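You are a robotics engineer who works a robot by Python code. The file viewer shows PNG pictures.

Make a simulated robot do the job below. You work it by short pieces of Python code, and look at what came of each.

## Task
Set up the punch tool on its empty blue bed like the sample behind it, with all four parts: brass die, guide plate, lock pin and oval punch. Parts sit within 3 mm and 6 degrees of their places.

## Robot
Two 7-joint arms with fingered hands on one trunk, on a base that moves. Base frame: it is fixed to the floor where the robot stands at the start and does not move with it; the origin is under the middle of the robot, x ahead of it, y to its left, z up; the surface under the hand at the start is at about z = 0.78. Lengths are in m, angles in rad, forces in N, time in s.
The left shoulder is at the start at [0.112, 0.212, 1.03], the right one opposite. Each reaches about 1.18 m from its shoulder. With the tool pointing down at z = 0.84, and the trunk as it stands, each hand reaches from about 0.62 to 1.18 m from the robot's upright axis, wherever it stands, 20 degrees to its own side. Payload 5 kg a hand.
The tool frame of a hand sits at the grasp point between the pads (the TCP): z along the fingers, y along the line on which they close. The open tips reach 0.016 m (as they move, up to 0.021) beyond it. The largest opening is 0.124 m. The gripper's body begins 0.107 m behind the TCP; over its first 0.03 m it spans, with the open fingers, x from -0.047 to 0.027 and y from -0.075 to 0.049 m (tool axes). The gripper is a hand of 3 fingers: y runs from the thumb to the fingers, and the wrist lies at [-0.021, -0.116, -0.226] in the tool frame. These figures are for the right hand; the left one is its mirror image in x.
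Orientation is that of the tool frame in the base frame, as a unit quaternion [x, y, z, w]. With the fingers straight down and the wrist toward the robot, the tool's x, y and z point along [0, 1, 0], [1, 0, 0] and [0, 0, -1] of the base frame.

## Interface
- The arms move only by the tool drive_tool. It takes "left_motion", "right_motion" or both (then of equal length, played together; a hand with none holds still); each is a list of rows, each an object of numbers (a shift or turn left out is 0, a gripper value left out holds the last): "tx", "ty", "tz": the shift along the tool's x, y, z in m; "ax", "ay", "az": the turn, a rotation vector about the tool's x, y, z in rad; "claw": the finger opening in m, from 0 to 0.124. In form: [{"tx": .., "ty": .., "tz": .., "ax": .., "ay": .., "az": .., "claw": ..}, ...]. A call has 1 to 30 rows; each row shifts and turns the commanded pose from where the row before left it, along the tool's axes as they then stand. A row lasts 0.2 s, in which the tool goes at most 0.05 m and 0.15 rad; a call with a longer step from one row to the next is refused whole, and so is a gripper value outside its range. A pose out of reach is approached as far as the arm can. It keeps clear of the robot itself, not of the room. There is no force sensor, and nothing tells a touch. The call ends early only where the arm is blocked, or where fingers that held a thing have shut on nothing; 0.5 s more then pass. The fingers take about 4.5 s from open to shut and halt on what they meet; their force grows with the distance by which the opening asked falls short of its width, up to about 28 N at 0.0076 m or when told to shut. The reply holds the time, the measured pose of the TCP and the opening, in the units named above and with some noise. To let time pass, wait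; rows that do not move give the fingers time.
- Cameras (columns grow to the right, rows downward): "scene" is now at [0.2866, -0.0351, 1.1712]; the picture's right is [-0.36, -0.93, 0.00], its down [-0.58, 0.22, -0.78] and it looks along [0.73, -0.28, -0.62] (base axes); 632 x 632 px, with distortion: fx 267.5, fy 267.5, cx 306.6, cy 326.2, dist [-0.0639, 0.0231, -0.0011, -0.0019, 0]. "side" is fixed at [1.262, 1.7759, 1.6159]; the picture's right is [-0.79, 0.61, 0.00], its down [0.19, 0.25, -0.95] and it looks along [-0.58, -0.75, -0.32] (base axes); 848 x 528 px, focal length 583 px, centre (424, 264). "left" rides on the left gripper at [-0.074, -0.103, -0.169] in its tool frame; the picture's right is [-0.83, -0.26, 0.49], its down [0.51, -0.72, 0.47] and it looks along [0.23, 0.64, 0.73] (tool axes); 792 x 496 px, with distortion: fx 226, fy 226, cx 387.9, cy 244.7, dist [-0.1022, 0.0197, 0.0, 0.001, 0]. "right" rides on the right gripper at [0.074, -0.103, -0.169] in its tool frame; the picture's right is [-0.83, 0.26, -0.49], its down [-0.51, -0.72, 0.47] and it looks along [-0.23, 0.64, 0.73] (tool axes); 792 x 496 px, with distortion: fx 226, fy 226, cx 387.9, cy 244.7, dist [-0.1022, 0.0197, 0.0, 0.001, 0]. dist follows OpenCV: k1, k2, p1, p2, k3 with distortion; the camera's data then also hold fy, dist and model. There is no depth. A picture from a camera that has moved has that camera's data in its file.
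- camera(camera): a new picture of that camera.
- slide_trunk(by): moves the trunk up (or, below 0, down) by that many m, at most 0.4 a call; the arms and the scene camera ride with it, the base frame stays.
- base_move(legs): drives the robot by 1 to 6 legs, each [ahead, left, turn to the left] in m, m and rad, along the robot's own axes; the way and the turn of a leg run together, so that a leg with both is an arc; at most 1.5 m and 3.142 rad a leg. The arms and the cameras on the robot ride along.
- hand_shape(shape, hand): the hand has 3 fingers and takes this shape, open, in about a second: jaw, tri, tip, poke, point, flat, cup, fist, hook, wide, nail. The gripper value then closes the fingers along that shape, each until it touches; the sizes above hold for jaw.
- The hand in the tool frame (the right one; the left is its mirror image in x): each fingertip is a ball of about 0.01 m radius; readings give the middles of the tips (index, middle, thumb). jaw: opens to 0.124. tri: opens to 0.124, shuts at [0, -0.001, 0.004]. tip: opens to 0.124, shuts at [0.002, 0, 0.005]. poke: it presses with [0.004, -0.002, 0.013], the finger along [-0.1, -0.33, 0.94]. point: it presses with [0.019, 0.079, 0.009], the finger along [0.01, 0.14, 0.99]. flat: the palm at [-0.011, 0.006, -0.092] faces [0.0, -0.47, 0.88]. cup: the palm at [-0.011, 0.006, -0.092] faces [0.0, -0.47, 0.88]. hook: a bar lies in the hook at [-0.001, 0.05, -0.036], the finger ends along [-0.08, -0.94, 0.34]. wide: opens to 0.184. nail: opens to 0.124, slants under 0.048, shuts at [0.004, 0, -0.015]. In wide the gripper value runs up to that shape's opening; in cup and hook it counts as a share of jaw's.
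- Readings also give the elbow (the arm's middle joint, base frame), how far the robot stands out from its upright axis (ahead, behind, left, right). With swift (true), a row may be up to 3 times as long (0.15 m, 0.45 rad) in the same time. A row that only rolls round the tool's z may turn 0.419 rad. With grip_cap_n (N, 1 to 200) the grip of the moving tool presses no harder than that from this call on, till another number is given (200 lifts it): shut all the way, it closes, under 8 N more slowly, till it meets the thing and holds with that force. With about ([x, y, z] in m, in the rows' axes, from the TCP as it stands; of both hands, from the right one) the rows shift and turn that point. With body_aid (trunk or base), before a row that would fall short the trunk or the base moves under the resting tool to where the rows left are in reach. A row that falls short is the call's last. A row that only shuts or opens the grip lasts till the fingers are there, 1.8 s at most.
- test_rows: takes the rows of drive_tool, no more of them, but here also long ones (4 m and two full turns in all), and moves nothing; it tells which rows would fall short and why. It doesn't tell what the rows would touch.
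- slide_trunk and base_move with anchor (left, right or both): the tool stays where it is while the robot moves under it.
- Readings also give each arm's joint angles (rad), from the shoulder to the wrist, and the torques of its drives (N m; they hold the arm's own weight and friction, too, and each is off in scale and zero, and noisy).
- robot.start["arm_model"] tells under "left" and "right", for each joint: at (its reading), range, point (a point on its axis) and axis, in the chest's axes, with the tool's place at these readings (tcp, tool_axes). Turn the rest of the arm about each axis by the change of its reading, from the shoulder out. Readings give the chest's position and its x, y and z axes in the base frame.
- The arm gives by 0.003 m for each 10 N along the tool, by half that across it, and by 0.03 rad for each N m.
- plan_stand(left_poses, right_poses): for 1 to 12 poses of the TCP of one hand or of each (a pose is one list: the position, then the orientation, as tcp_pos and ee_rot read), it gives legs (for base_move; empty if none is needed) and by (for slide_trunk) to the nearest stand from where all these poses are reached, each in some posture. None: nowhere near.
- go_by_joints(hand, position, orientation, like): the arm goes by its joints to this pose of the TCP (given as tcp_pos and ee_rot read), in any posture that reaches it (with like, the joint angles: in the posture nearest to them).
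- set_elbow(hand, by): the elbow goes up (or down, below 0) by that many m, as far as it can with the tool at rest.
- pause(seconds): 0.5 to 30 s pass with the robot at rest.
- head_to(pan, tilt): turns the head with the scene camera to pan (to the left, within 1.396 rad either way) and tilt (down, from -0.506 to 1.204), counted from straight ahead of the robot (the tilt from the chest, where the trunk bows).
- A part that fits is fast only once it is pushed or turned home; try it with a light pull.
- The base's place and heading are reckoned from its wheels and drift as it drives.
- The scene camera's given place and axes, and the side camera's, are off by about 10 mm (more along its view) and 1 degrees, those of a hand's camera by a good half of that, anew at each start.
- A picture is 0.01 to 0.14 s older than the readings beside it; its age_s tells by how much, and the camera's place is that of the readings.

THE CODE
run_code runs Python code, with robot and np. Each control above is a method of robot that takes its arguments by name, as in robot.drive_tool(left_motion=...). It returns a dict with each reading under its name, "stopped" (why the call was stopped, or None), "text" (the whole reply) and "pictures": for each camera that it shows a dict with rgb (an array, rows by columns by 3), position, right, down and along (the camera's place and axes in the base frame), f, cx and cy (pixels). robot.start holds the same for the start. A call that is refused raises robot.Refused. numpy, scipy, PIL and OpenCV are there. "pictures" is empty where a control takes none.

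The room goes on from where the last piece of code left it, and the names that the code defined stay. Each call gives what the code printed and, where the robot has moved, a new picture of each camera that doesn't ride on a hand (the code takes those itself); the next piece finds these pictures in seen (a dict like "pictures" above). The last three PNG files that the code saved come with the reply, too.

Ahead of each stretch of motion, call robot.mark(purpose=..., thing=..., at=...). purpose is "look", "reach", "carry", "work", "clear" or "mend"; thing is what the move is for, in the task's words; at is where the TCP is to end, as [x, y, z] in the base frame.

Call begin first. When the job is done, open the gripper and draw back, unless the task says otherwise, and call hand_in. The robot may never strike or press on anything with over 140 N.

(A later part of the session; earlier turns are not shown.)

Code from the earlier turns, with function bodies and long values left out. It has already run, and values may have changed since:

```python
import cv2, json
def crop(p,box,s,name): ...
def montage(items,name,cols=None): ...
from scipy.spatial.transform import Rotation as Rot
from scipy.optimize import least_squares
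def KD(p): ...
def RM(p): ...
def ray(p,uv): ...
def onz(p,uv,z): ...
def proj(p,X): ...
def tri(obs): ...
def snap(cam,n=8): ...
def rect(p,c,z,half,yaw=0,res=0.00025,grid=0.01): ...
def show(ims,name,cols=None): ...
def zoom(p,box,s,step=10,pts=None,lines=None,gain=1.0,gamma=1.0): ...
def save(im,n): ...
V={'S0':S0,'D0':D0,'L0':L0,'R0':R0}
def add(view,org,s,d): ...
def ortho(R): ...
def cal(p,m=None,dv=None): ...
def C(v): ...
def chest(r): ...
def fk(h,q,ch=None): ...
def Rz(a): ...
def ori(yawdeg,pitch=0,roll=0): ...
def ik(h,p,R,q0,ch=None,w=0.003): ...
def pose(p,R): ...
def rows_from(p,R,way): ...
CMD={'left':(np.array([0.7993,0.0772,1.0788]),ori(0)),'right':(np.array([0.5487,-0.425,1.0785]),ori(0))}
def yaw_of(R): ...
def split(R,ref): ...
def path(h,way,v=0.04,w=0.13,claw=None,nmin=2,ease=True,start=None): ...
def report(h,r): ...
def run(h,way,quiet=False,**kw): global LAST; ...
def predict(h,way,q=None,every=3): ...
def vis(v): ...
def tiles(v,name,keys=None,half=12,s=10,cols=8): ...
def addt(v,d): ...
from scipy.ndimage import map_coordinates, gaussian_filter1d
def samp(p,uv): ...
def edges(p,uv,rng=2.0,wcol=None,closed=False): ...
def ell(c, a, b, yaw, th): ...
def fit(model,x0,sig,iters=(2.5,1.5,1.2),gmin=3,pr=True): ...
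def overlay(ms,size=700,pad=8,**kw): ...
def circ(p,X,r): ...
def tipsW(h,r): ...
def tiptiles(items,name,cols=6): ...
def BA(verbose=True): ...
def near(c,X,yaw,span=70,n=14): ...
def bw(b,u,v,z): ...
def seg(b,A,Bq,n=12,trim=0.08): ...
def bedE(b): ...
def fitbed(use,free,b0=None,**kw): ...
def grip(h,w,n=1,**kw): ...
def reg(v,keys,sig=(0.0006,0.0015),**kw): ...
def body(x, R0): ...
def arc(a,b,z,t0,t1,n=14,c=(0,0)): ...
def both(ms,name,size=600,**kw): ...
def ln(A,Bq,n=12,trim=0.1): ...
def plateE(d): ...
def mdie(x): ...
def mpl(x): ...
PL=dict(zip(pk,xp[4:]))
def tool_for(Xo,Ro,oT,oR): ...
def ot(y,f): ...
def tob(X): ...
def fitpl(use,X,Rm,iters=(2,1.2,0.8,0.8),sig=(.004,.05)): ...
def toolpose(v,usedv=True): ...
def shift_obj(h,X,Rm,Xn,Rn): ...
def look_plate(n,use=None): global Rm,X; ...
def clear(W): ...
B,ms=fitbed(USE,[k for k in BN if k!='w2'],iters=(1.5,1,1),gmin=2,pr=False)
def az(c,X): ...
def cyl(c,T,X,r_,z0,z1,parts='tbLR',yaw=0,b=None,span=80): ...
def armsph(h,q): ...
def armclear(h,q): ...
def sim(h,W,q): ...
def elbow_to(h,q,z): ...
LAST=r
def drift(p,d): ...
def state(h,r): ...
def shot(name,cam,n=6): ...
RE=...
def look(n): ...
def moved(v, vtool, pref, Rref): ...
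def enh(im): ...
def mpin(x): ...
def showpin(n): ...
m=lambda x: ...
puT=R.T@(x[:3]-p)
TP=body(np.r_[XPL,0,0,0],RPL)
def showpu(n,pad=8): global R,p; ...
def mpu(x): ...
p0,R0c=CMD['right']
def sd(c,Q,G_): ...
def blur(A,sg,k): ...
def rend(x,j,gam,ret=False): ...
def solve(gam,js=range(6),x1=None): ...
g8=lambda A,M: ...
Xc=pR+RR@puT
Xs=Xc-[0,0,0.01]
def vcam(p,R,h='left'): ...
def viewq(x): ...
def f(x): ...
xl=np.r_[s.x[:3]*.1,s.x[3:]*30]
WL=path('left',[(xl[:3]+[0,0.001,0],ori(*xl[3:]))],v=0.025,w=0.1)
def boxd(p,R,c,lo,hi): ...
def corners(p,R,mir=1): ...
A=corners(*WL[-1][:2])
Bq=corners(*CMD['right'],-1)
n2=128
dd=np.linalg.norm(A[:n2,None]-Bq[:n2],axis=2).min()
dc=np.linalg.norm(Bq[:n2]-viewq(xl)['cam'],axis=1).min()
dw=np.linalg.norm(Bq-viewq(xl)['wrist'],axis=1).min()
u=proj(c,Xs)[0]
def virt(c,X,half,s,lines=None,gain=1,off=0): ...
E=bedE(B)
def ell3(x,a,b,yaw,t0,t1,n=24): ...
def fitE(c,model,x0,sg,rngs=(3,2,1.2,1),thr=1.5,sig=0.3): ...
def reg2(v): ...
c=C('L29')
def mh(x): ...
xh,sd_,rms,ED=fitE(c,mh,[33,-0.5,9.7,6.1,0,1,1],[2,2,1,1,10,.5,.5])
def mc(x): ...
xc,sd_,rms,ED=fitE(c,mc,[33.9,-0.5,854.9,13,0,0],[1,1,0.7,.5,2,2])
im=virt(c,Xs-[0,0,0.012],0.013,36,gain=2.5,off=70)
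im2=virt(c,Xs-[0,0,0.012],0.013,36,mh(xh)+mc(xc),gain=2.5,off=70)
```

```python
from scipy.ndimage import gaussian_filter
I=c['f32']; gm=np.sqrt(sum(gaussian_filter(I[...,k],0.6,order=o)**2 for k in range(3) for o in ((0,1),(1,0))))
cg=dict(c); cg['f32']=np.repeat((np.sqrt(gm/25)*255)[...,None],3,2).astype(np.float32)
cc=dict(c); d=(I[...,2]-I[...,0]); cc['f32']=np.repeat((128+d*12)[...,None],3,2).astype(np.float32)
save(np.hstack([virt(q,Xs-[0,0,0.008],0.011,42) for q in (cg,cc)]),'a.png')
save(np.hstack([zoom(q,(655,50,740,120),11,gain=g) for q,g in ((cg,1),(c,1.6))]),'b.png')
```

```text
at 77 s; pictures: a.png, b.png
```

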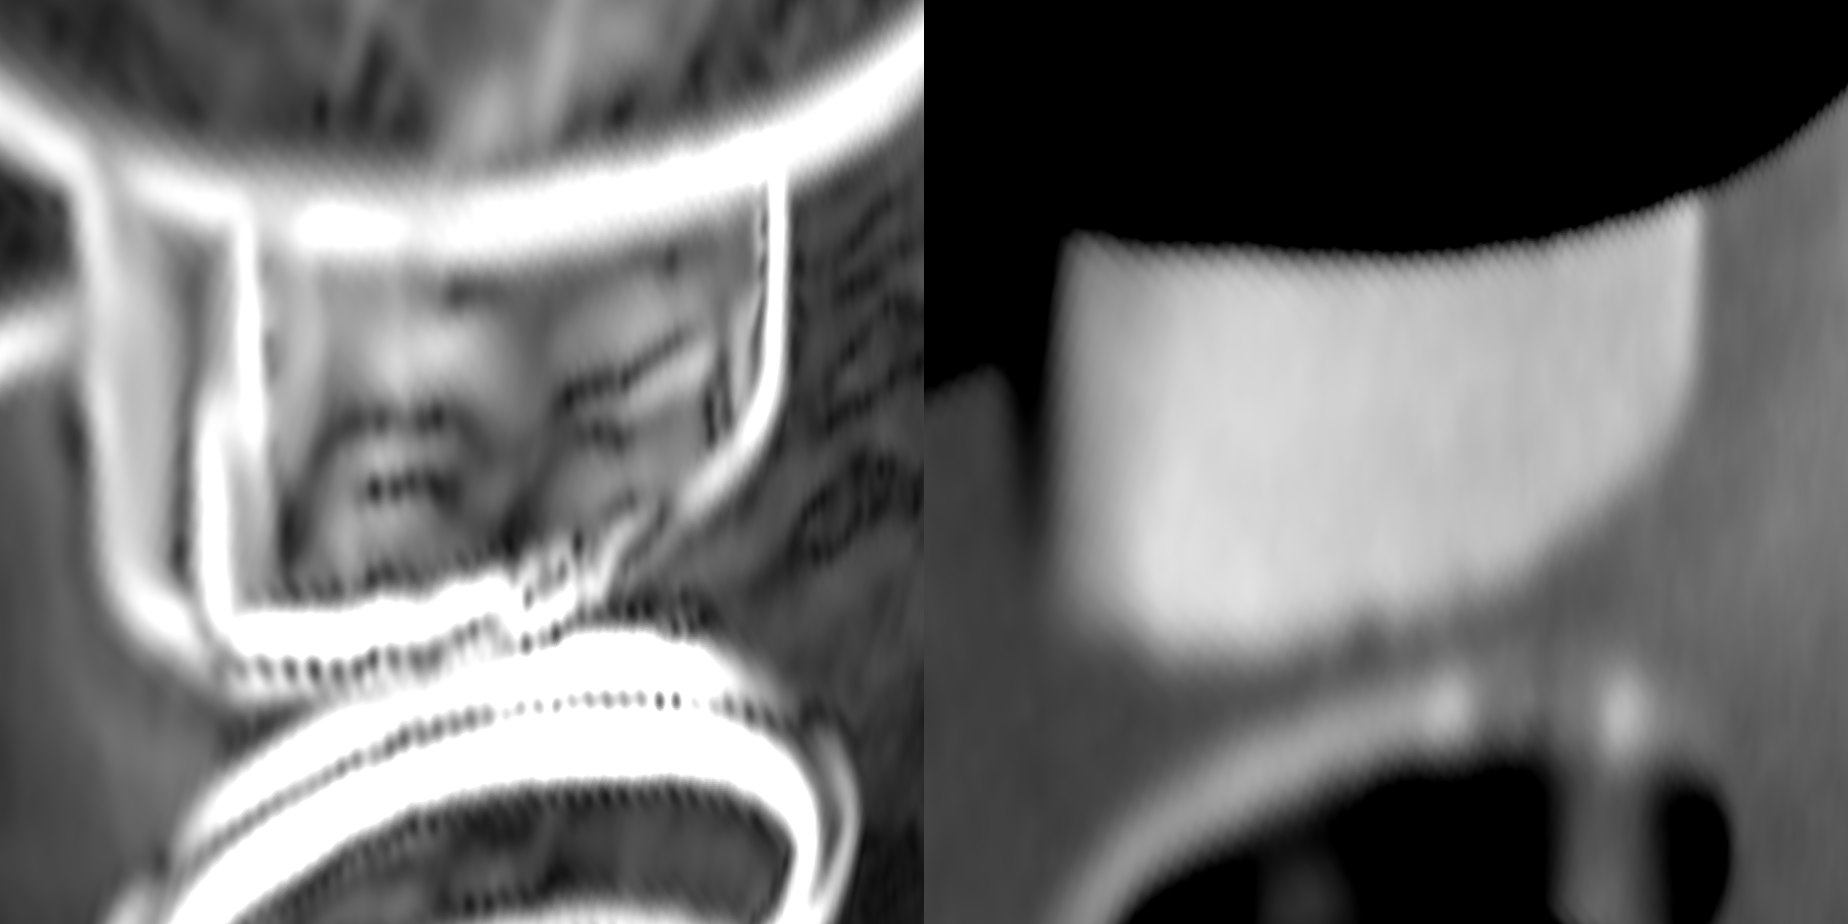

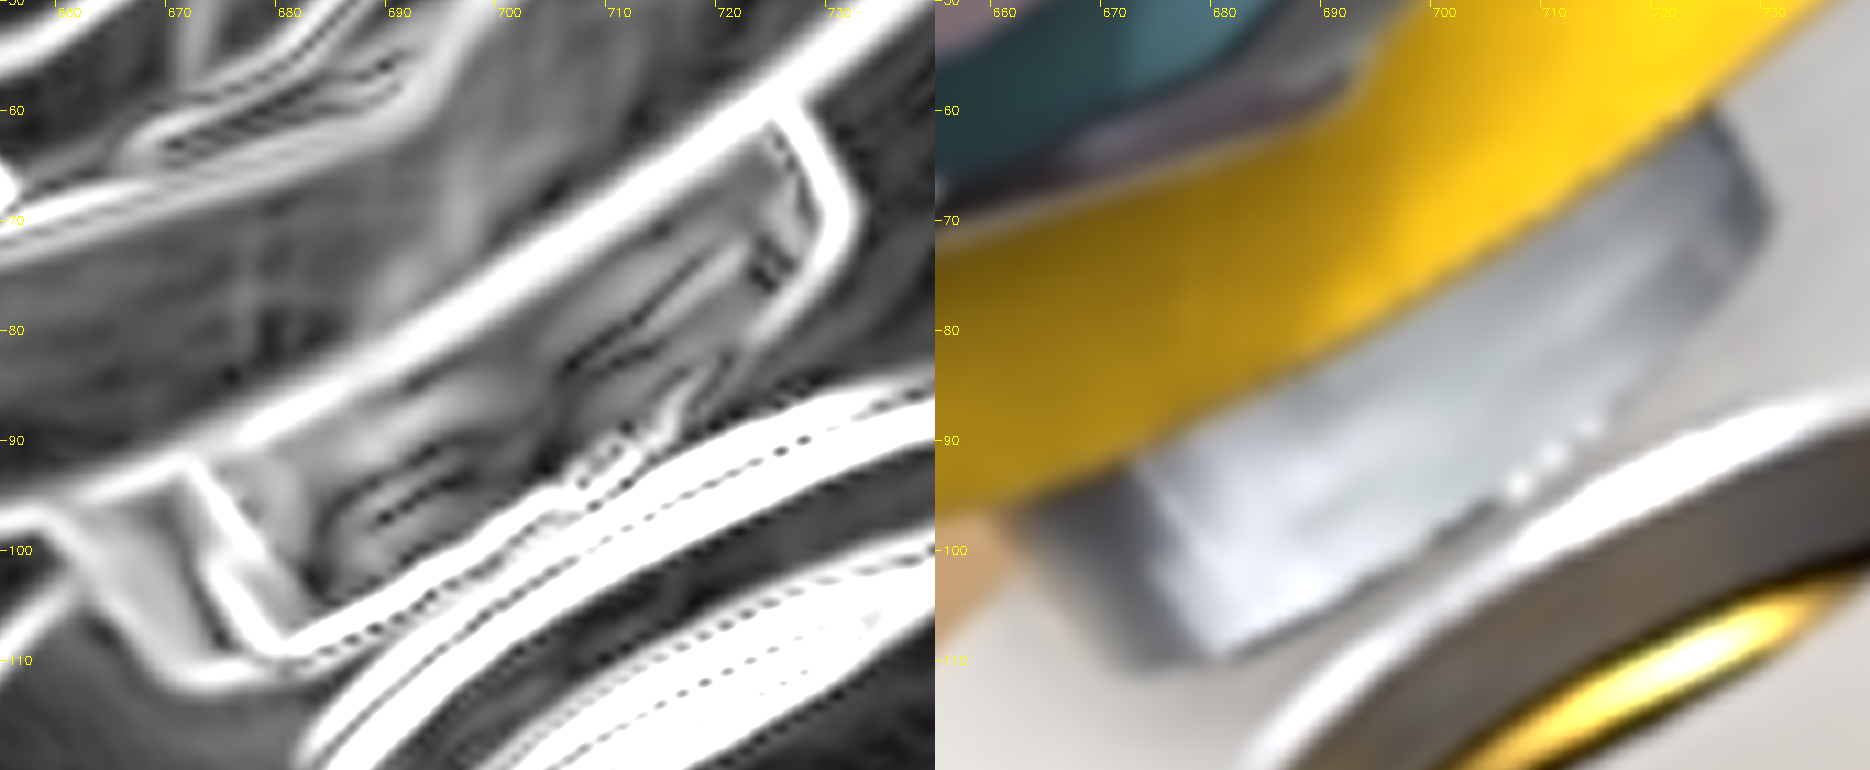

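```python
def ms(x,c,n=60):
    T=body(np.r_[bw(B,x[0]*1e-3,x[1]*1e-3,x[2]*1e-3),np.radians(x[3:5]),0],Rz(B['yaw']+np.radians(x[5]))); a,b,L=x[6]*1e-3,(x[6]-x[7])*1e-3,x[8]*1e-3
    th=np.radians(az(c,Xs)-x[5])-B['yaw']; t=np.degrees(np.arctan2(np.sin(th)/a,np.cos(th)/b))
    return [T(ln(arc(a,b,-L+.001,t-88,t-88,1)[0],arc(a,b,-L+.009,t-88,t-88,1)[0],10)),T(arc(a,b,-L,t-85,t+85,n)),T(ln(arc(a,b,-L+.001,t+88,t+88,1)[0],arc(a,b,-L+.0045,t+88,t+88,1)[0],8))],T
def sedge(c,uv,cen,rng,wcol,ridge=False):
    t=np.gradient(uv,axis=0); t/=np.linalg.norm(t,axis=1,keepdims=True); n=np.c_[-t[:,1],t[:,0]]; n*=np.sign(((uv-cen)*n).sum(1))[:,None]
    s=np.arange(-rng-1,rng+1.01,0.05); I=samp(c,uv[:,None]+s[None,:,None]*n[:,None])@np.array(wcol,float)
    g=-gaussian_filter1d(I,8,axis=1,mode='nearest') if ridge else gaussian_filter1d(I,8,axis=1,order=1,mode='nearest')*20
    g=g[:,20:-20]; s=s[20:-20]; k=g.argmax(1); ok=(k>0)&(k<len(s)-1)
    return uv+s[k][:,None]*n,n,ok
def fits(c,mode,x0,sg,ret=False):
    x=np.array(x0,float); sg=np.array(sg,float)
    for rng in (2.5,1.5,1.2,1,1):
        Ls,T=ms(x,c); cen=proj(c,T([0,0,-0.012]))[0]; ED=[]
        for i,e in enumerate(Ls):
            uv=proj(c,e); P,n,ok=sedge(c,uv,cen,rng,(1,0,-1) if (mode=='chroma' or rng>2) and i==1 else (.3,.4,.3)); mid=np.zeros(len(uv))
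            if i==1 and mode!='chroma' and rng<2:
                mid=(uv[:,0]>682)&(uv[:,0]<705.5); P2,_,ok2=sedge(c,uv,cen,rng+.5,(.3,.4,.3),True); P[mid]=P2[mid]; ok[mid]=ok2[mid]
                ok&=~(((uv[:,0]>677.5)&(uv[:,0]<=682))|((uv[:,0]>=705.5)&(uv[:,0]<722)))
            ED.append((P,n,ok,mid*1.))
        mcx=lambda x:mc(np.r_[x[:3],x[10],x[3:5]]); EC=[edges(c,proj(c,e),rng) for e in mcx(x)]
        f=lambda x:np.r_[np.concatenate([(((proj(c,e)-d[0])*d[1]).sum(1)-x[9]*d[3])*d[2]/.3 for e,d in zip(ms(x,c)[0],ED)]),np.concatenate([((proj(c,e)-d[0])*d[1]).sum(1)*(d[2]>1)/.4 for e,d in zip(mcx(x),EC)]),(x-x0)/sg]
        s=least_squares(f,x,loss='soft_l1',x_scale=sg); x=s.x
    print(mode,x.round(2),'sd yaw',np.sqrt(np.diag(np.linalg.inv(s.jac.T@s.jac)))[5].round(2),'cost',round(s.cost,1)); return x,ED
x0=[33.9,0.3,854.6,0,0,-6,9,3.6,18.5,0.4,12.9]
for mode in ('luma','chroma'):
    for st,sab in ((2,1),(2,.1),(.3,1),(.3,.1)):
        xs_,ED=fits(c,mode,x0,[1,1,.7,st,st,30,1,sab,1,.3,.3])
        if mode=='luma' and st==2 and sab==.1: xb=xs_
save(np.hstack([virt(q,Xs-[0,0,0.008],0.011,42,ms(xb,c)[0],gain=g) for q,g in ((cg,1),(c,1.6))]),'a.png')
```

```text
luma [ 33.97   0.35 854.55  -3.06  -0.28   3.54   9.28   3.24  17.    -0.35  12.89] sd yaw 3.69 cost 17.5
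luma [ 34.05   0.28 854.49  -3.14  -0.3    0.55   9.16   3.39  17.26  -0.53  12.9 ] sd yaw 3.22 cost 19.3
luma [ 33.8    0.48 854.38  -1.32   0.62   6.86   9.45   3.25  16.13  -0.36  12.89] sd yaw 3.84 cost 23.7
luma [ 33.85   0.43 854.27  -1.03   0.82   6.     9.44   3.37  16.11  -0.41  12.9 ] sd yaw 3.65 cost 25.2
chroma [ 33.98   0.34 854.56  -3.18  -0.39   6.7    9.4    3.08  16.55   0.4   12.89] sd yaw 2.81 cost 35.5
chroma [ 34.01   0.31 854.45  -2.74  -0.14   6.75   9.43   3.17  16.43   0.4   12.9 ] sd yaw 2.77 cost 39.5
chroma [ 33.81   0.48 854.39  -1.33   0.55  10.11   9.59   3.15  15.68   0.4   12.89] sd yaw 2.72 cost 38.0
chroma [ 33.83   0.46 854.25  -0.66   0.93  11.08   9.7    3.27  15.41   0.4   12.89] sd yaw 2.54 cost 41.7
at 77 s; pictures: a.png
```

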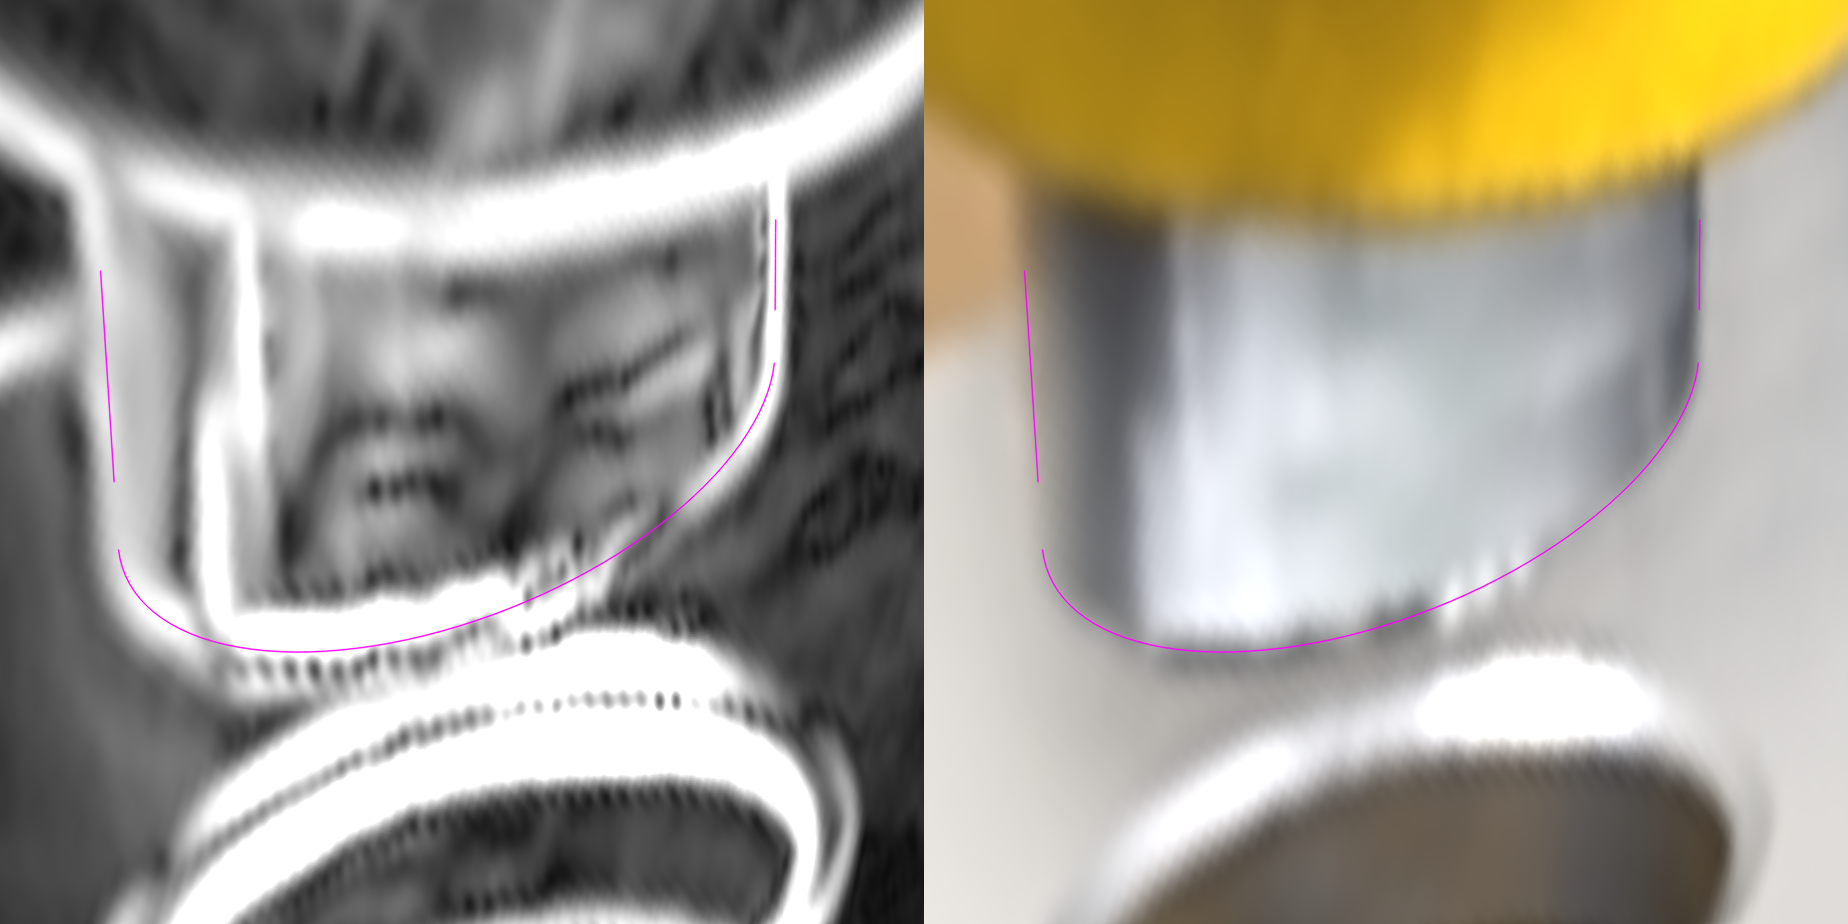

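```python
reg('R29',RE['R'],sig=(0.001,0.0015)); reg('S29',RE['S'],sig=(0.001,0.0015))
pR,RR=toolpose('R29'); Xc=pR+RR@puT; print('collar by right camera',tob(Xc))
ax=np.array([np.cos(np.radians(117.45)),np.sin(np.radians(117.45)),0])
dR=Rz(np.radians(5))@Rot.from_rotvec(-np.radians(0.8)*ax).as_matrix()
Xn=Xc+(bw(B,-0.00135,-0.0003,0)-bw(B,0,0,0))+[0,0,-0.009]
pn,Rn=shift_obj('right',Xc,np.eye(3),Xn,dR)
W=path('right',[(pn,Rn)],v=0.005,w=0.05)
print(pn,len(W),sim('right',W,np.array(LAST['right_joint angles']))[0],clear(W))
assert sim('right',W,np.array(LAST['right_joint angles']))[0].min()>30
robot.mark(purpose='carry',thing='oval punch',at=[float(v) for v in pn])
r=run('right',W)
shot('L30','left',30); shot('S30','scene',12); shot('R30','right',12); reg2('L30'); reg('R30',RE['R'],sig=(0.001,0.0015)); reg('S30',RE['S'],sig=(0.001,0.0015))
pR,RR=toolpose('R30'); Xc=pR+RR@puT; Xs=Xc-[0,0,0.01]; print('collar by right camera',tob(Xc),yaw_of(RR),yaw_of(toolpose('R29')[1]))
save(np.hstack([virt(C(k+'30'),Xs-[0,0,0.004],0.022,14.5,gain=1.3) for k in 'LSR']),'a.png')
```

```text
R29 dv [-0.46  1.27  0.15  0.66  0.24 -0.61] rms 0.19
S29 dv [ 0.42  0.15  0.32 -0.78 -0.06 -0.42] rms 0.14
collar by right camera [ 0.0341 -0.0003  0.8548]
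[ 0.7193 -0.0438  0.8747] 4 [65. 65. 66. 66.] [206. 202. 199. 197.]
right t 78.6 stopped None pos [ 0.7189 -0.0434  0.8749] err mm [-0.5  0.3  0.2] rot err deg [ 0.09  0.05 -0.2 ] w 0.0116
  tips [[0.0079, 0.0122, 0.0047], [-0.0149, 0.0149, 0.0053], [0.0009, -0.0184, 0.0034]] elbow [0.3283, -0.3228, 0.9506] chest [0.0175, 0.2565, 1.0431]
  q [1.913, 0.934, -0.908, 1.515, 1.834, -1.496, -0.834] tau [47.09, 4.94, 24.26, 3.15, 0.88, 0.55, 0.32]
L30 dv [-0.79 -0.29  0.04 -0.42 -0.27 -0.51] rms 0.14
R30 dv [-0.39  1.07  0.28  1.03 -0.3  -2.41] rms 0.17
S30 dv [ 0.4   0.13  0.44 -0.78 -0.2  -0.46] rms 0.15
collar by right camera [ 0.0325 -0.0003  0.8456] 78.88794818894239 73.9929656003151
at 79 s; pictures: scene, side, a.png
```

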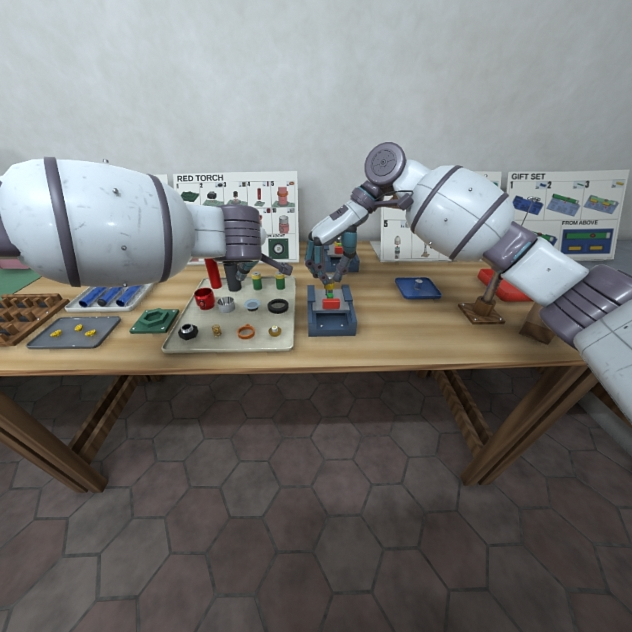

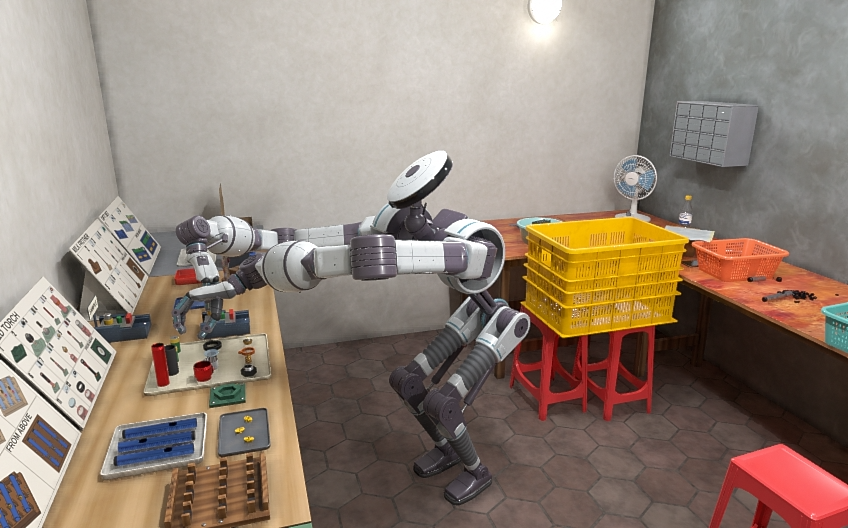

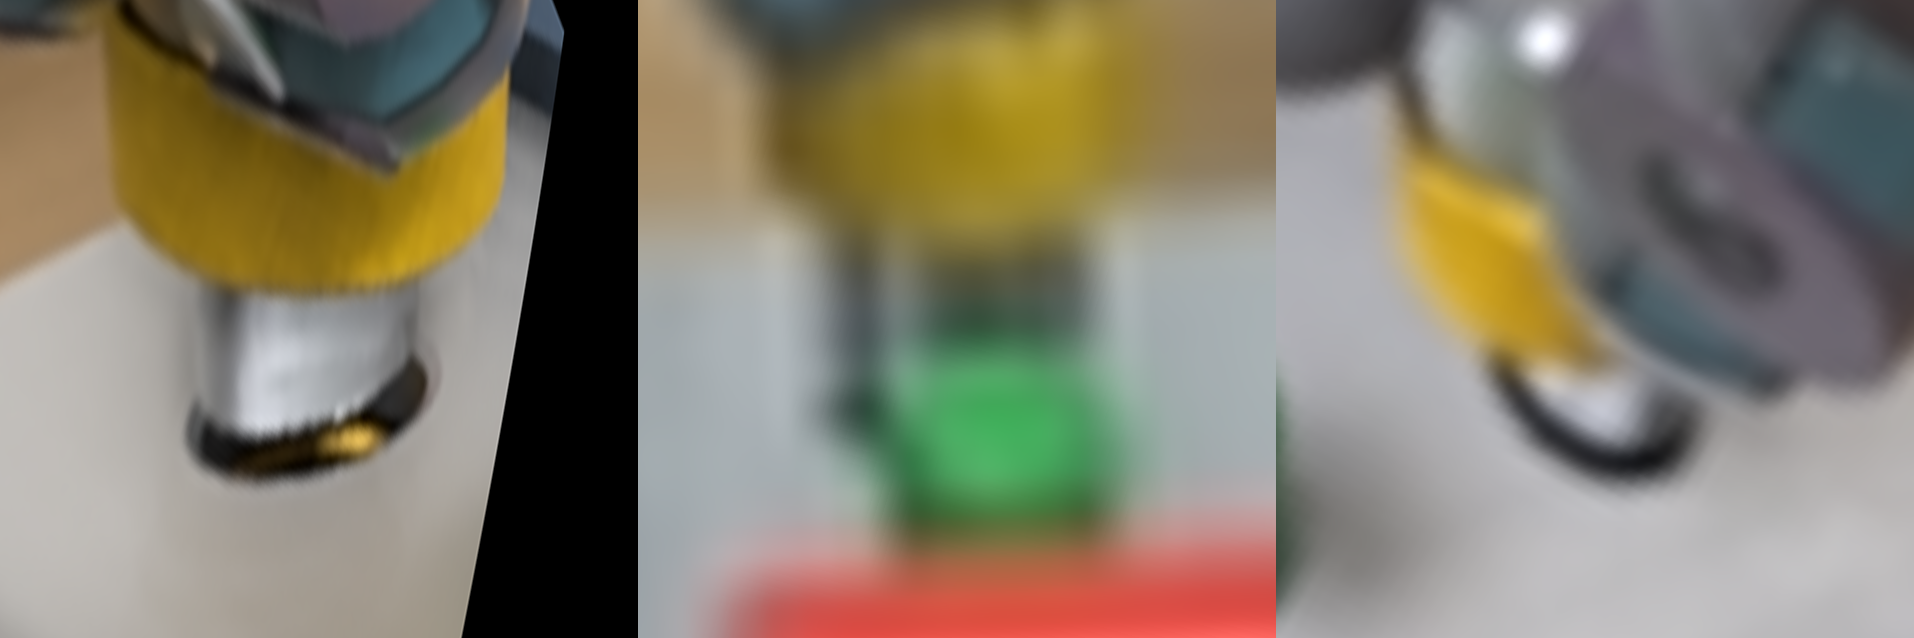

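```python
c=C('L30')
xc,sd_,rms,ED=fitE(c,mc,[32.5,-0.2,845.5,12.89,0,0],[.5,.5,0.3,.3,2,2]); print('collar',xc.round(2),sd_.round(2),rms)
def mh2(x):
    o=bw(B,x[0]*1e-3,x[1]*1e-3,0.8242); return [ell3(o,.01049,.0069,0,-10,60,20),ell3(o,.01049,.0069,0,60,195,30)]
xh2,sd_,rms,ED=fitE(c,mh2,[32.8,-0.2],[1,1],rngs=(1.2,1,1)); print('hole',xh2.round(2),rms)
I=c['f32']; gm=np.sqrt(sum(gaussian_filter(I[...,k],0.6,order=o)**2 for k in range(3) for o in ((0,1),(1,0))))
cg=dict(c); cg['f32']=np.repeat((np.sqrt(gm/30)*255)[...,None],3,2).astype(np.float32)
xm=np.r_[xc[:3],xc[4:6],0,9.0,3.6,17.6]
save(np.hstack([virt(q,Xs-[0,0,0.006],0.011,42,ms(xm,c)[0]+mh2(xh2),gain=g) for q,g in ((cg,1),(c,1.5))]),'a.png')
save(np.hstack([virt(q,Xs-[0,0,0.006],0.011,42,gain=g,off=o) for q,g,o in ((cg,1,0),(c,2.5,70))]),'b.png')
T=ms(xm,c)[1]; Ls=[T(arc(.009,.0054,-0.0176,0,360,40)),T(arc(.0129,.0129,0,0,360,40)),ell3(bw(B,xh2[0]*1e-3,xh2[1]*1e-3,0.8242),.01049,.0069,0,0,360,40)]
save(np.hstack([virt(C(k+'30'),Xs-[0,0,0.004],0.02,22,Ls,gain=1.3) for k in 'SR']),'c.png')
print('tip',tob(T([0,0,-0.018])))
```

```text
collar [ 33.     0.17 845.55  13.08  -5.33  -3.54] [0.35 0.32 0.27 0.05 1.52 1.07] 0.29054465588118417
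hole [32.87 -0.32] 0.2745436212157099
tip [ 0.0346 -0.001   0.8277]
at 79 s; pictures: a.png, b.png, c.png
```

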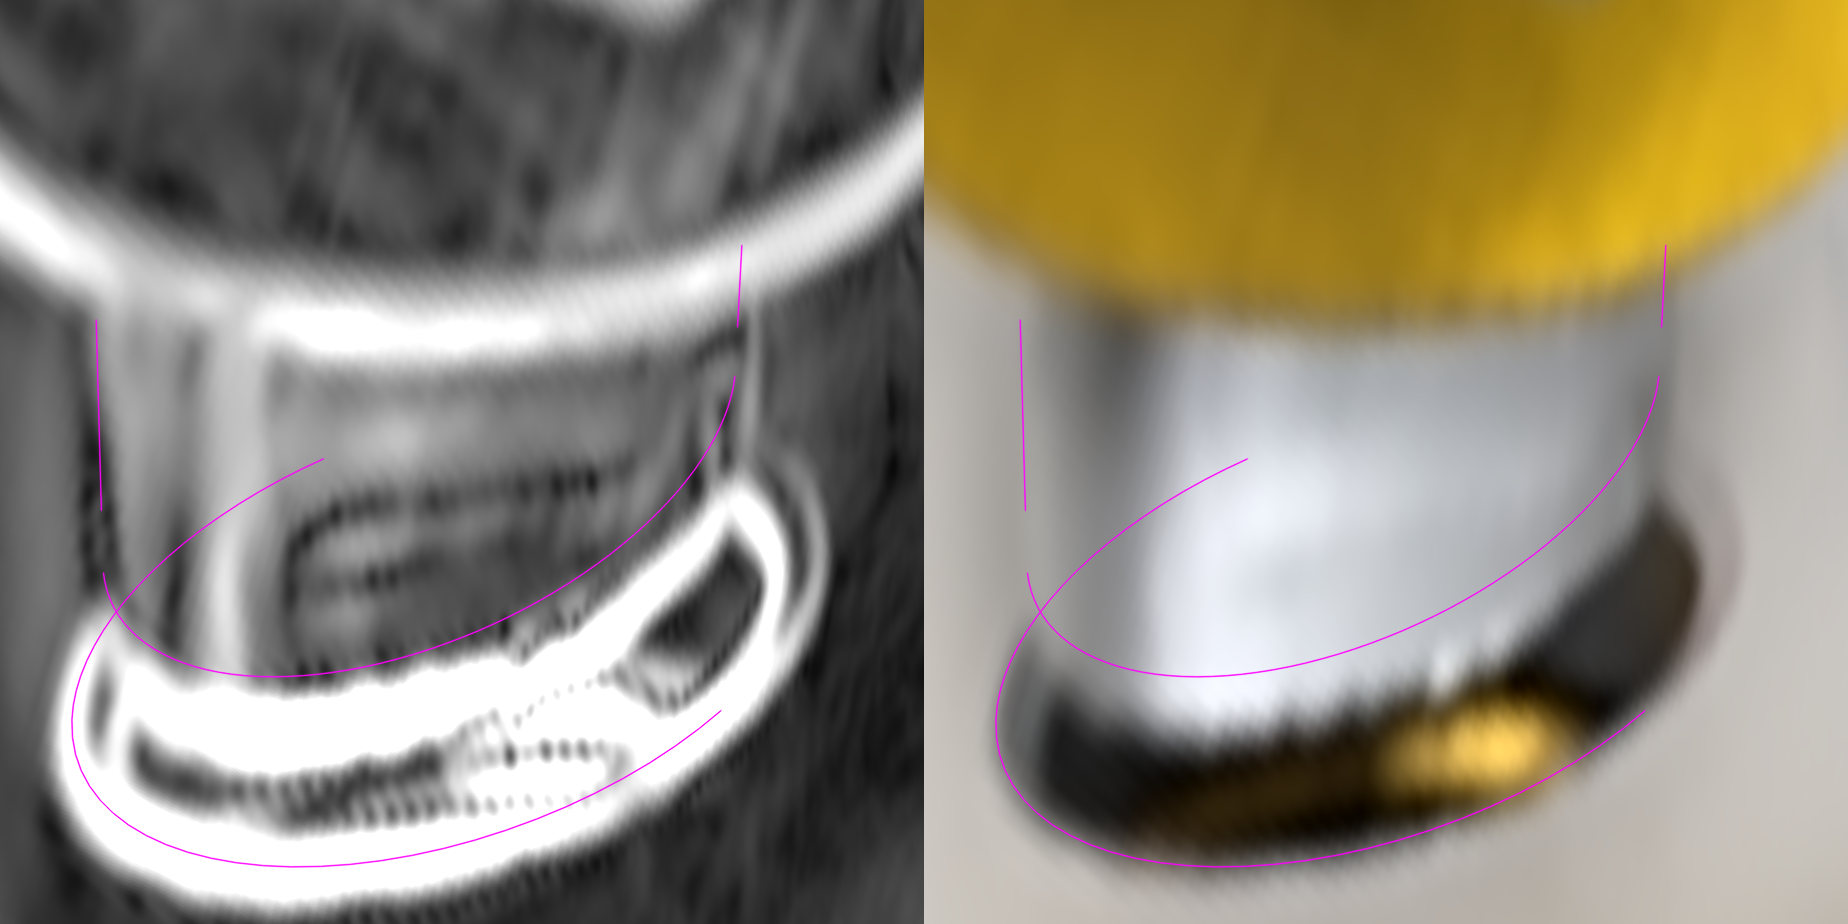

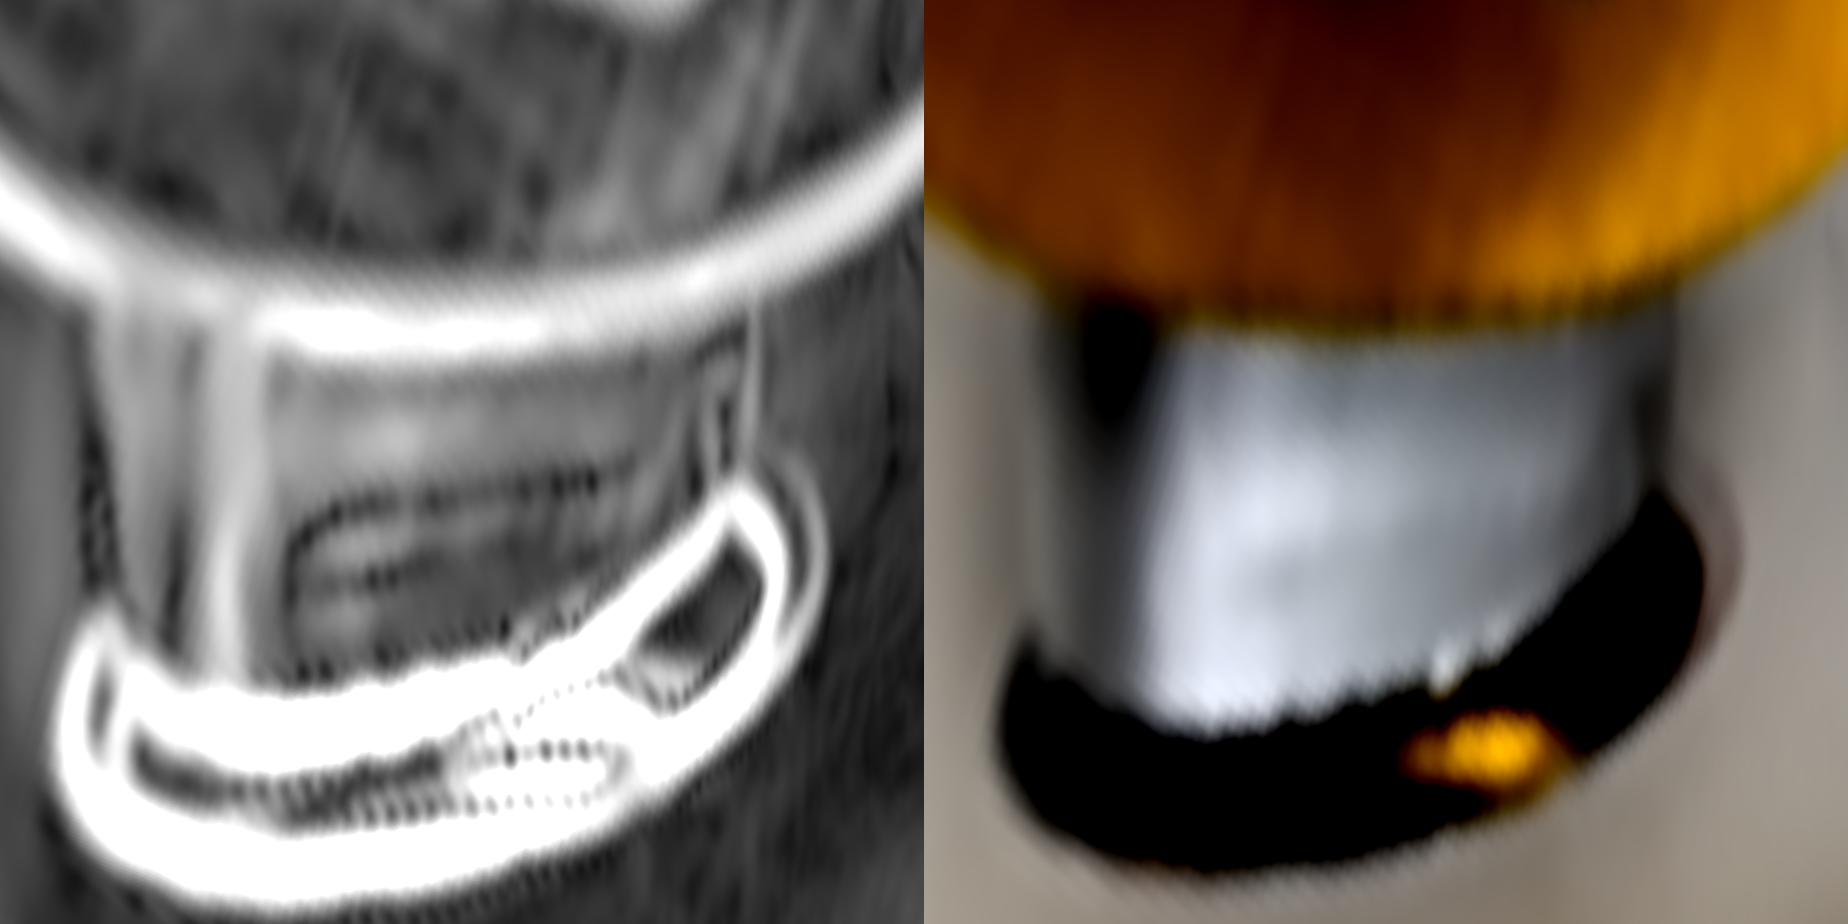

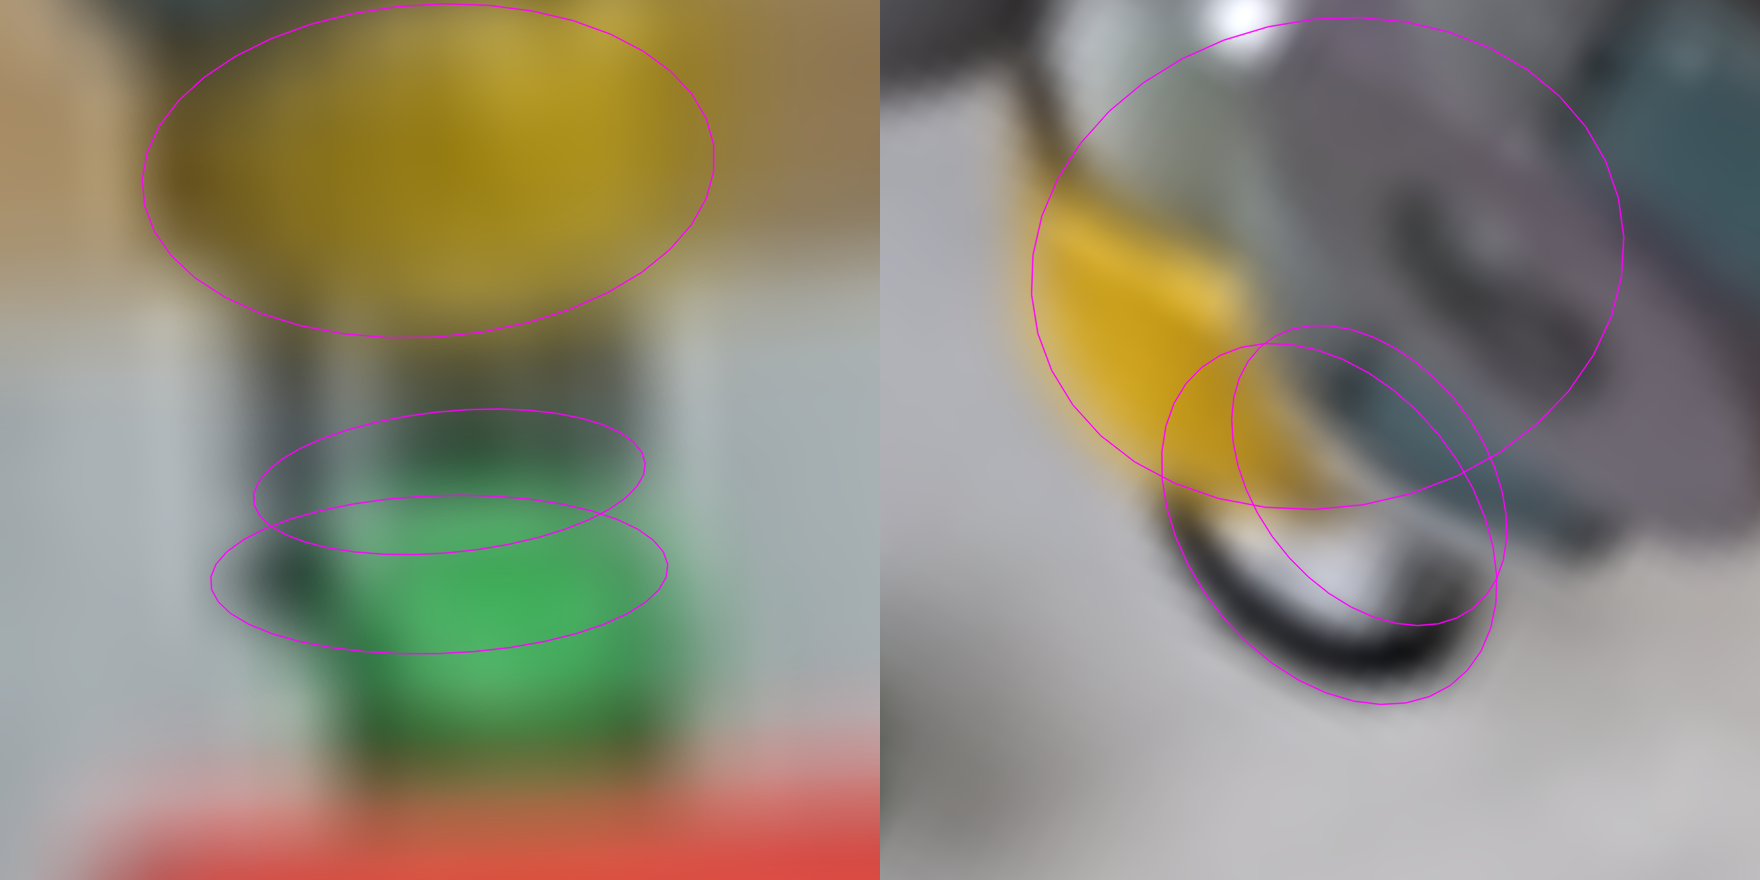

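```python
cL,cR=C('L30'),C('R30'); print(az(cR,Xs)-np.degrees(B['yaw']))
def mhR(x):
    o=bw(B,x[0]*1e-3,x[1]*1e-3,0.8242); return [ell3(o,.01049,.0069,0,-190,-30,30)]
def tipm(x):
    o=bw(B,x[0]*1e-3,x[1]*1e-3,x[2]*1e-3); a,b=x[4]*1e-3,(x[4]-3.6)*1e-3
    return [(cL,ell3(o,a,b,x[3],50,195,40)),(cR,ell3(o,a,b,x[3],-165,-105,10))],o
x0=np.array([32.7,-0.2,827.7,0,9.0]); sg=np.array([1,1,1,10,0.3]); x=x0.copy()
for rng in (2,1.2,1):
    Ms,o=tipm(x); ED=[sedge(c_,proj(c_,e),proj(c_,o)[0],rng,(-.3,-.4,-.3)) for c_,e in Ms]
    f=lambda x:np.r_[np.concatenate([((proj(c_,e)-d[0])*d[1]).sum(1)*d[2]/.3 for (c_,e),d in zip(tipm(x)[0],ED)]),(x-x0)/sg]
    s=least_squares(f,x,loss='soft_l1'); x=s.x
print(x.round(2),np.sqrt(np.diag(np.linalg.inv(s.jac.T@s.jac))).round(2))
Ls=[ell3(tipm(x)[1],x[4]*1e-3,x[4]*1e-3-.0036,x[3],0,360,40),ell3(Xc,.0129,.0129,0,0,360,40),ell3(bw(B,xh2[0]*1e-3,xh2[1]*1e-3,0.8242),.01049,.0069,0,0,360,40),ell3(bw(B,xh2[0]*1e-3,xh2[1]*1e-3,0.823),.0095,.0059,0,0,360,40)]
save(np.hstack([virt(C(k+'30'),Xs-[0,0,0.006],0.016,20,Ls,gain=1.3) for k in 'LSR']),'c.png')
```

```text
-117.75562733875182
[ 32.66   0.21 827.5   -0.48   9.02] [0.25 0.21 0.31 2.17 0.17]
at 79 s; pictures: c.png
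```

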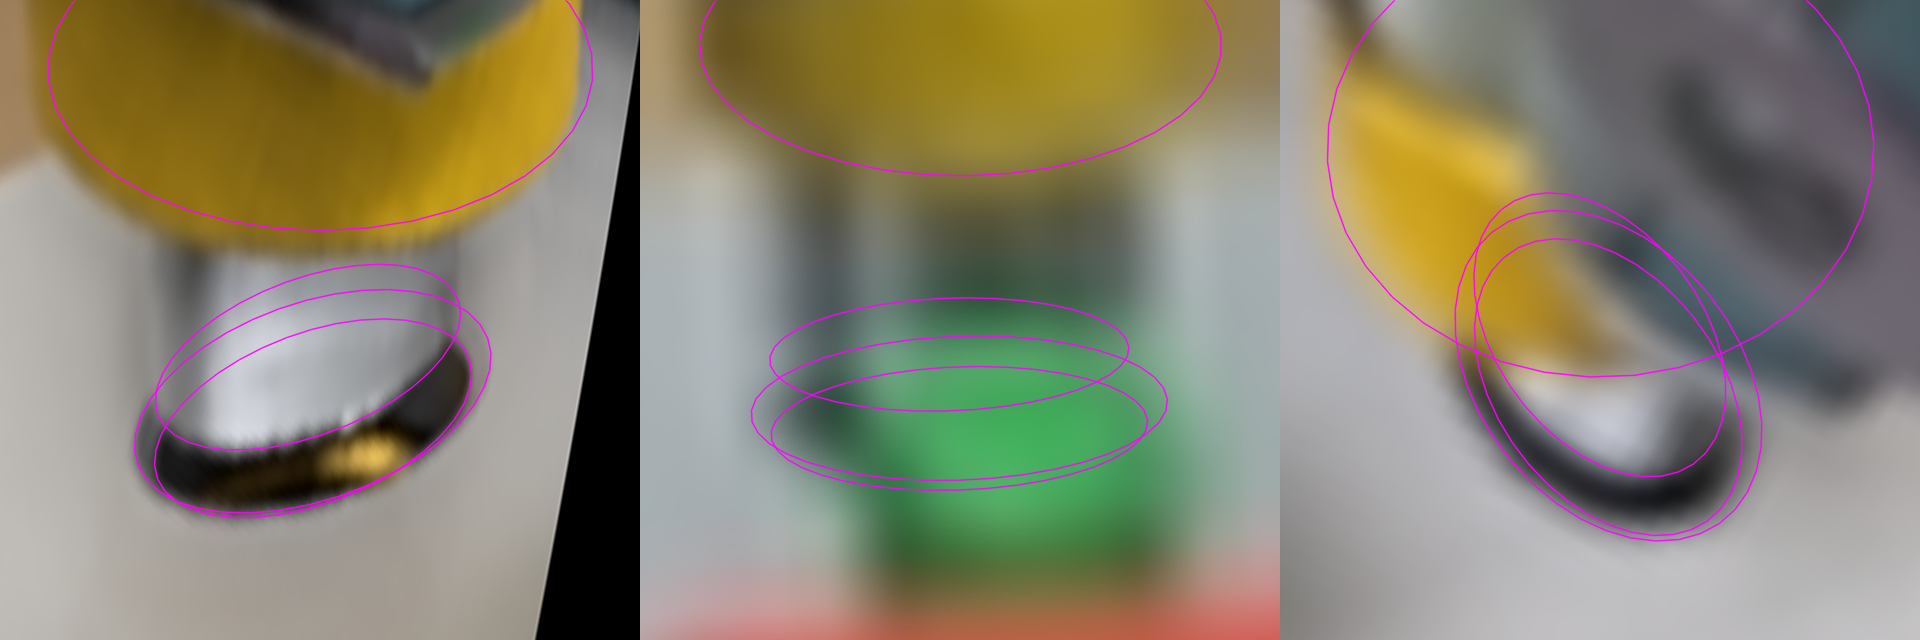

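```python
def tau(n=10): return np.mean([robot.camera(camera='right')['right_joint torques'] for i in range(n)],0).round(2)
t0=tau(); print(t0)
p0,R0_=CMD['right']; dl=bw(B,-0.0001,-0.0004,0)-bw(B,0,0,0)
W=path('right',[(p0+dl+[0,0,-0.002],R0_),(p0+dl+[0,0,-0.0155],R0_)],v=0.0022)
robot.mark(purpose='work',thing='oval punch',at=[float(v) for v in p0+dl+[0,0,-0.0215]])
r=run('right',W); print(tau()-t0)
def look2(n):
    global pR,RR,Xc
    shot(f'L{n}','left',16); shot(f'S{n}','scene',10); shot(f'R{n}','right',10); reg2(f'L{n}')
    for k in 'RS': reg(f'{k}{n}',RE[k],sig=(0.001,0.0015))
    pR,RR=toolpose(f'R{n}'); Xc=pR+RR@puT; print('collar by right camera',tob(Xc),yaw_of(RR))
    x,sd_,rms,ED=fitE(C(f'L{n}'),lambda x:cyl(C(f'L{n}'),body(np.r_[bw(B,*(x[:3]*1e-3)),np.radians(x[4])*ax],np.eye(3)),Xc,x[3]*1e-3,0.001,0.011,'bLR',span=70),np.r_[tob(Xc)*1e3+[.3,.5,-1.2],13,0],[.7,.7,.7,.1,2],rngs=(4,3,2,1.2)); print('collar by left',(x+[0,0,1,0,0]).round(2),'lateral',(x[0]*.663+x[1]*.749-21.6).round(2),round(rms,2))
    save(np.hstack([virt(C(f'{k}{n}'),bw(B,0.0328,-0.0003,0.838),0.03,10.5,[ell3(Xc,.0129,.0129,0,0,360,40)],gain=1.3) for k in 'LSR']),'a.png')
look2(31)
```

```text
Traceback (most recent call last):
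  File "code71", line 3, in <module>
    t0=tau(); print(t0)
  File "code71", line 2, in tau
    def tau(n=10): return np.mean([robot.camera(camera='right')['right_joint torques'] for i in range(n)],0).round(2)
                                   ~~~~~~~~~~~~~~~~~~~~~~~~~~~~^^^^^^^^^^^^^^^^^^^^^^^
KeyError: 'right_joint torques'
at 79 s; pictures: none, as the robot has not moved
```

```python
t0=np.array(LAST['right_joint torques'])
def look2(n):
    global pR,RR,Xc
    shot(f'L{n}','left',16); shot(f'S{n}','scene',10); shot(f'R{n}','right',10); reg2(f'L{n}')
    for k in 'RS': reg(f'{k}{n}',RE[k],sig=(0.001,0.0015))
    pR,RR=toolpose(f'R{n}'); Xc=pR+RR@puT; print('collar by right camera',tob(Xc),yaw_of(RR))
    save(np.hstack([virt(C(f'{k}{n}'),bw(B,0.0328,-0.0003,0.838),0.03,10.5,[ell3(Xc,.0129,.0129,0,0,360,40)],gain=1.3) for k in 'LSR']),'a.png')
    x,sd_,rms,ED=fitE(C(f'L{n}'),lambda x:cyl(C(f'L{n}'),body(np.r_[bw(B,*(x[:3]*1e-3)),np.radians(x[4])*ax],np.eye(3)),Xc,x[3]*1e-3,0.0,0.011,'bLR',span=70),np.r_[tob(Xc)*1e3+[.3,.5,-.6],13,0],[.7,.7,.7,.1,2],rngs=(4,3,2,1.2)); print('collar by left',x.round(2),'lateral',(x[0]*.663+x[1]*.749-21.6).round(2),round(rms,2))
p0,R0_=CMD['right']; dl=bw(B,-0.0001,-0.0004,0)-bw(B,0,0,0)
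W=path('right',[(p0+dl+[0,0,-0.002],R0_),(p0+dl+[0,0,-0.0155],R0_)],v=0.0022)
robot.mark(purpose='work',thing='oval punch',at=[float(v) for v in p0+dl+[0,0,-0.0215]])
r=run('right',W); print(np.array(r['right_joint torques'])-t0)
look2(31)
```

```text
right t 80.7 stopped None pos [ 0.7189 -0.0431  0.8596] err mm [-0.3  0.9  0.4] rot err deg [ 0.09  0.05 -0.2 ] w 0.0116
  tips [[0.0079, 0.0122, 0.0047], [-0.0149, 0.0149, 0.0053], [0.0009, -0.0184, 0.0034]] elbow [0.3244, -0.3228, 0.9452] chest [0.0175, 0.2565, 1.0431]
  q [1.89, 0.937, -0.908, 1.52, 1.827, -1.48, -0.845] tau [46.51, 5.81, 24.36, 3.4, 0.92, 0.61, 0.25]
[-0.58  0.87  0.1   0.25  0.04  0.06 -0.07]
L31 dv [-0.81 -0.35 -0.1  -0.12 -0.36 -0.57] rms 0.16
R31 dv [-0.36  1.18 -1.64  0.54 -0.29 -2.  ] rms 0.2
S31 dv [ 0.42  0.12  0.39 -0.76 -0.08 -0.44] rms 0.15
collar by right camera [ 0.0322 -0.0008  0.8313] 78.85177012230719
collar by left [ 32.51  -0.08 830.41  12.98  -0.37] lateral -0.11 0.27
at 81 s; pictures: scene, side, a.png
```

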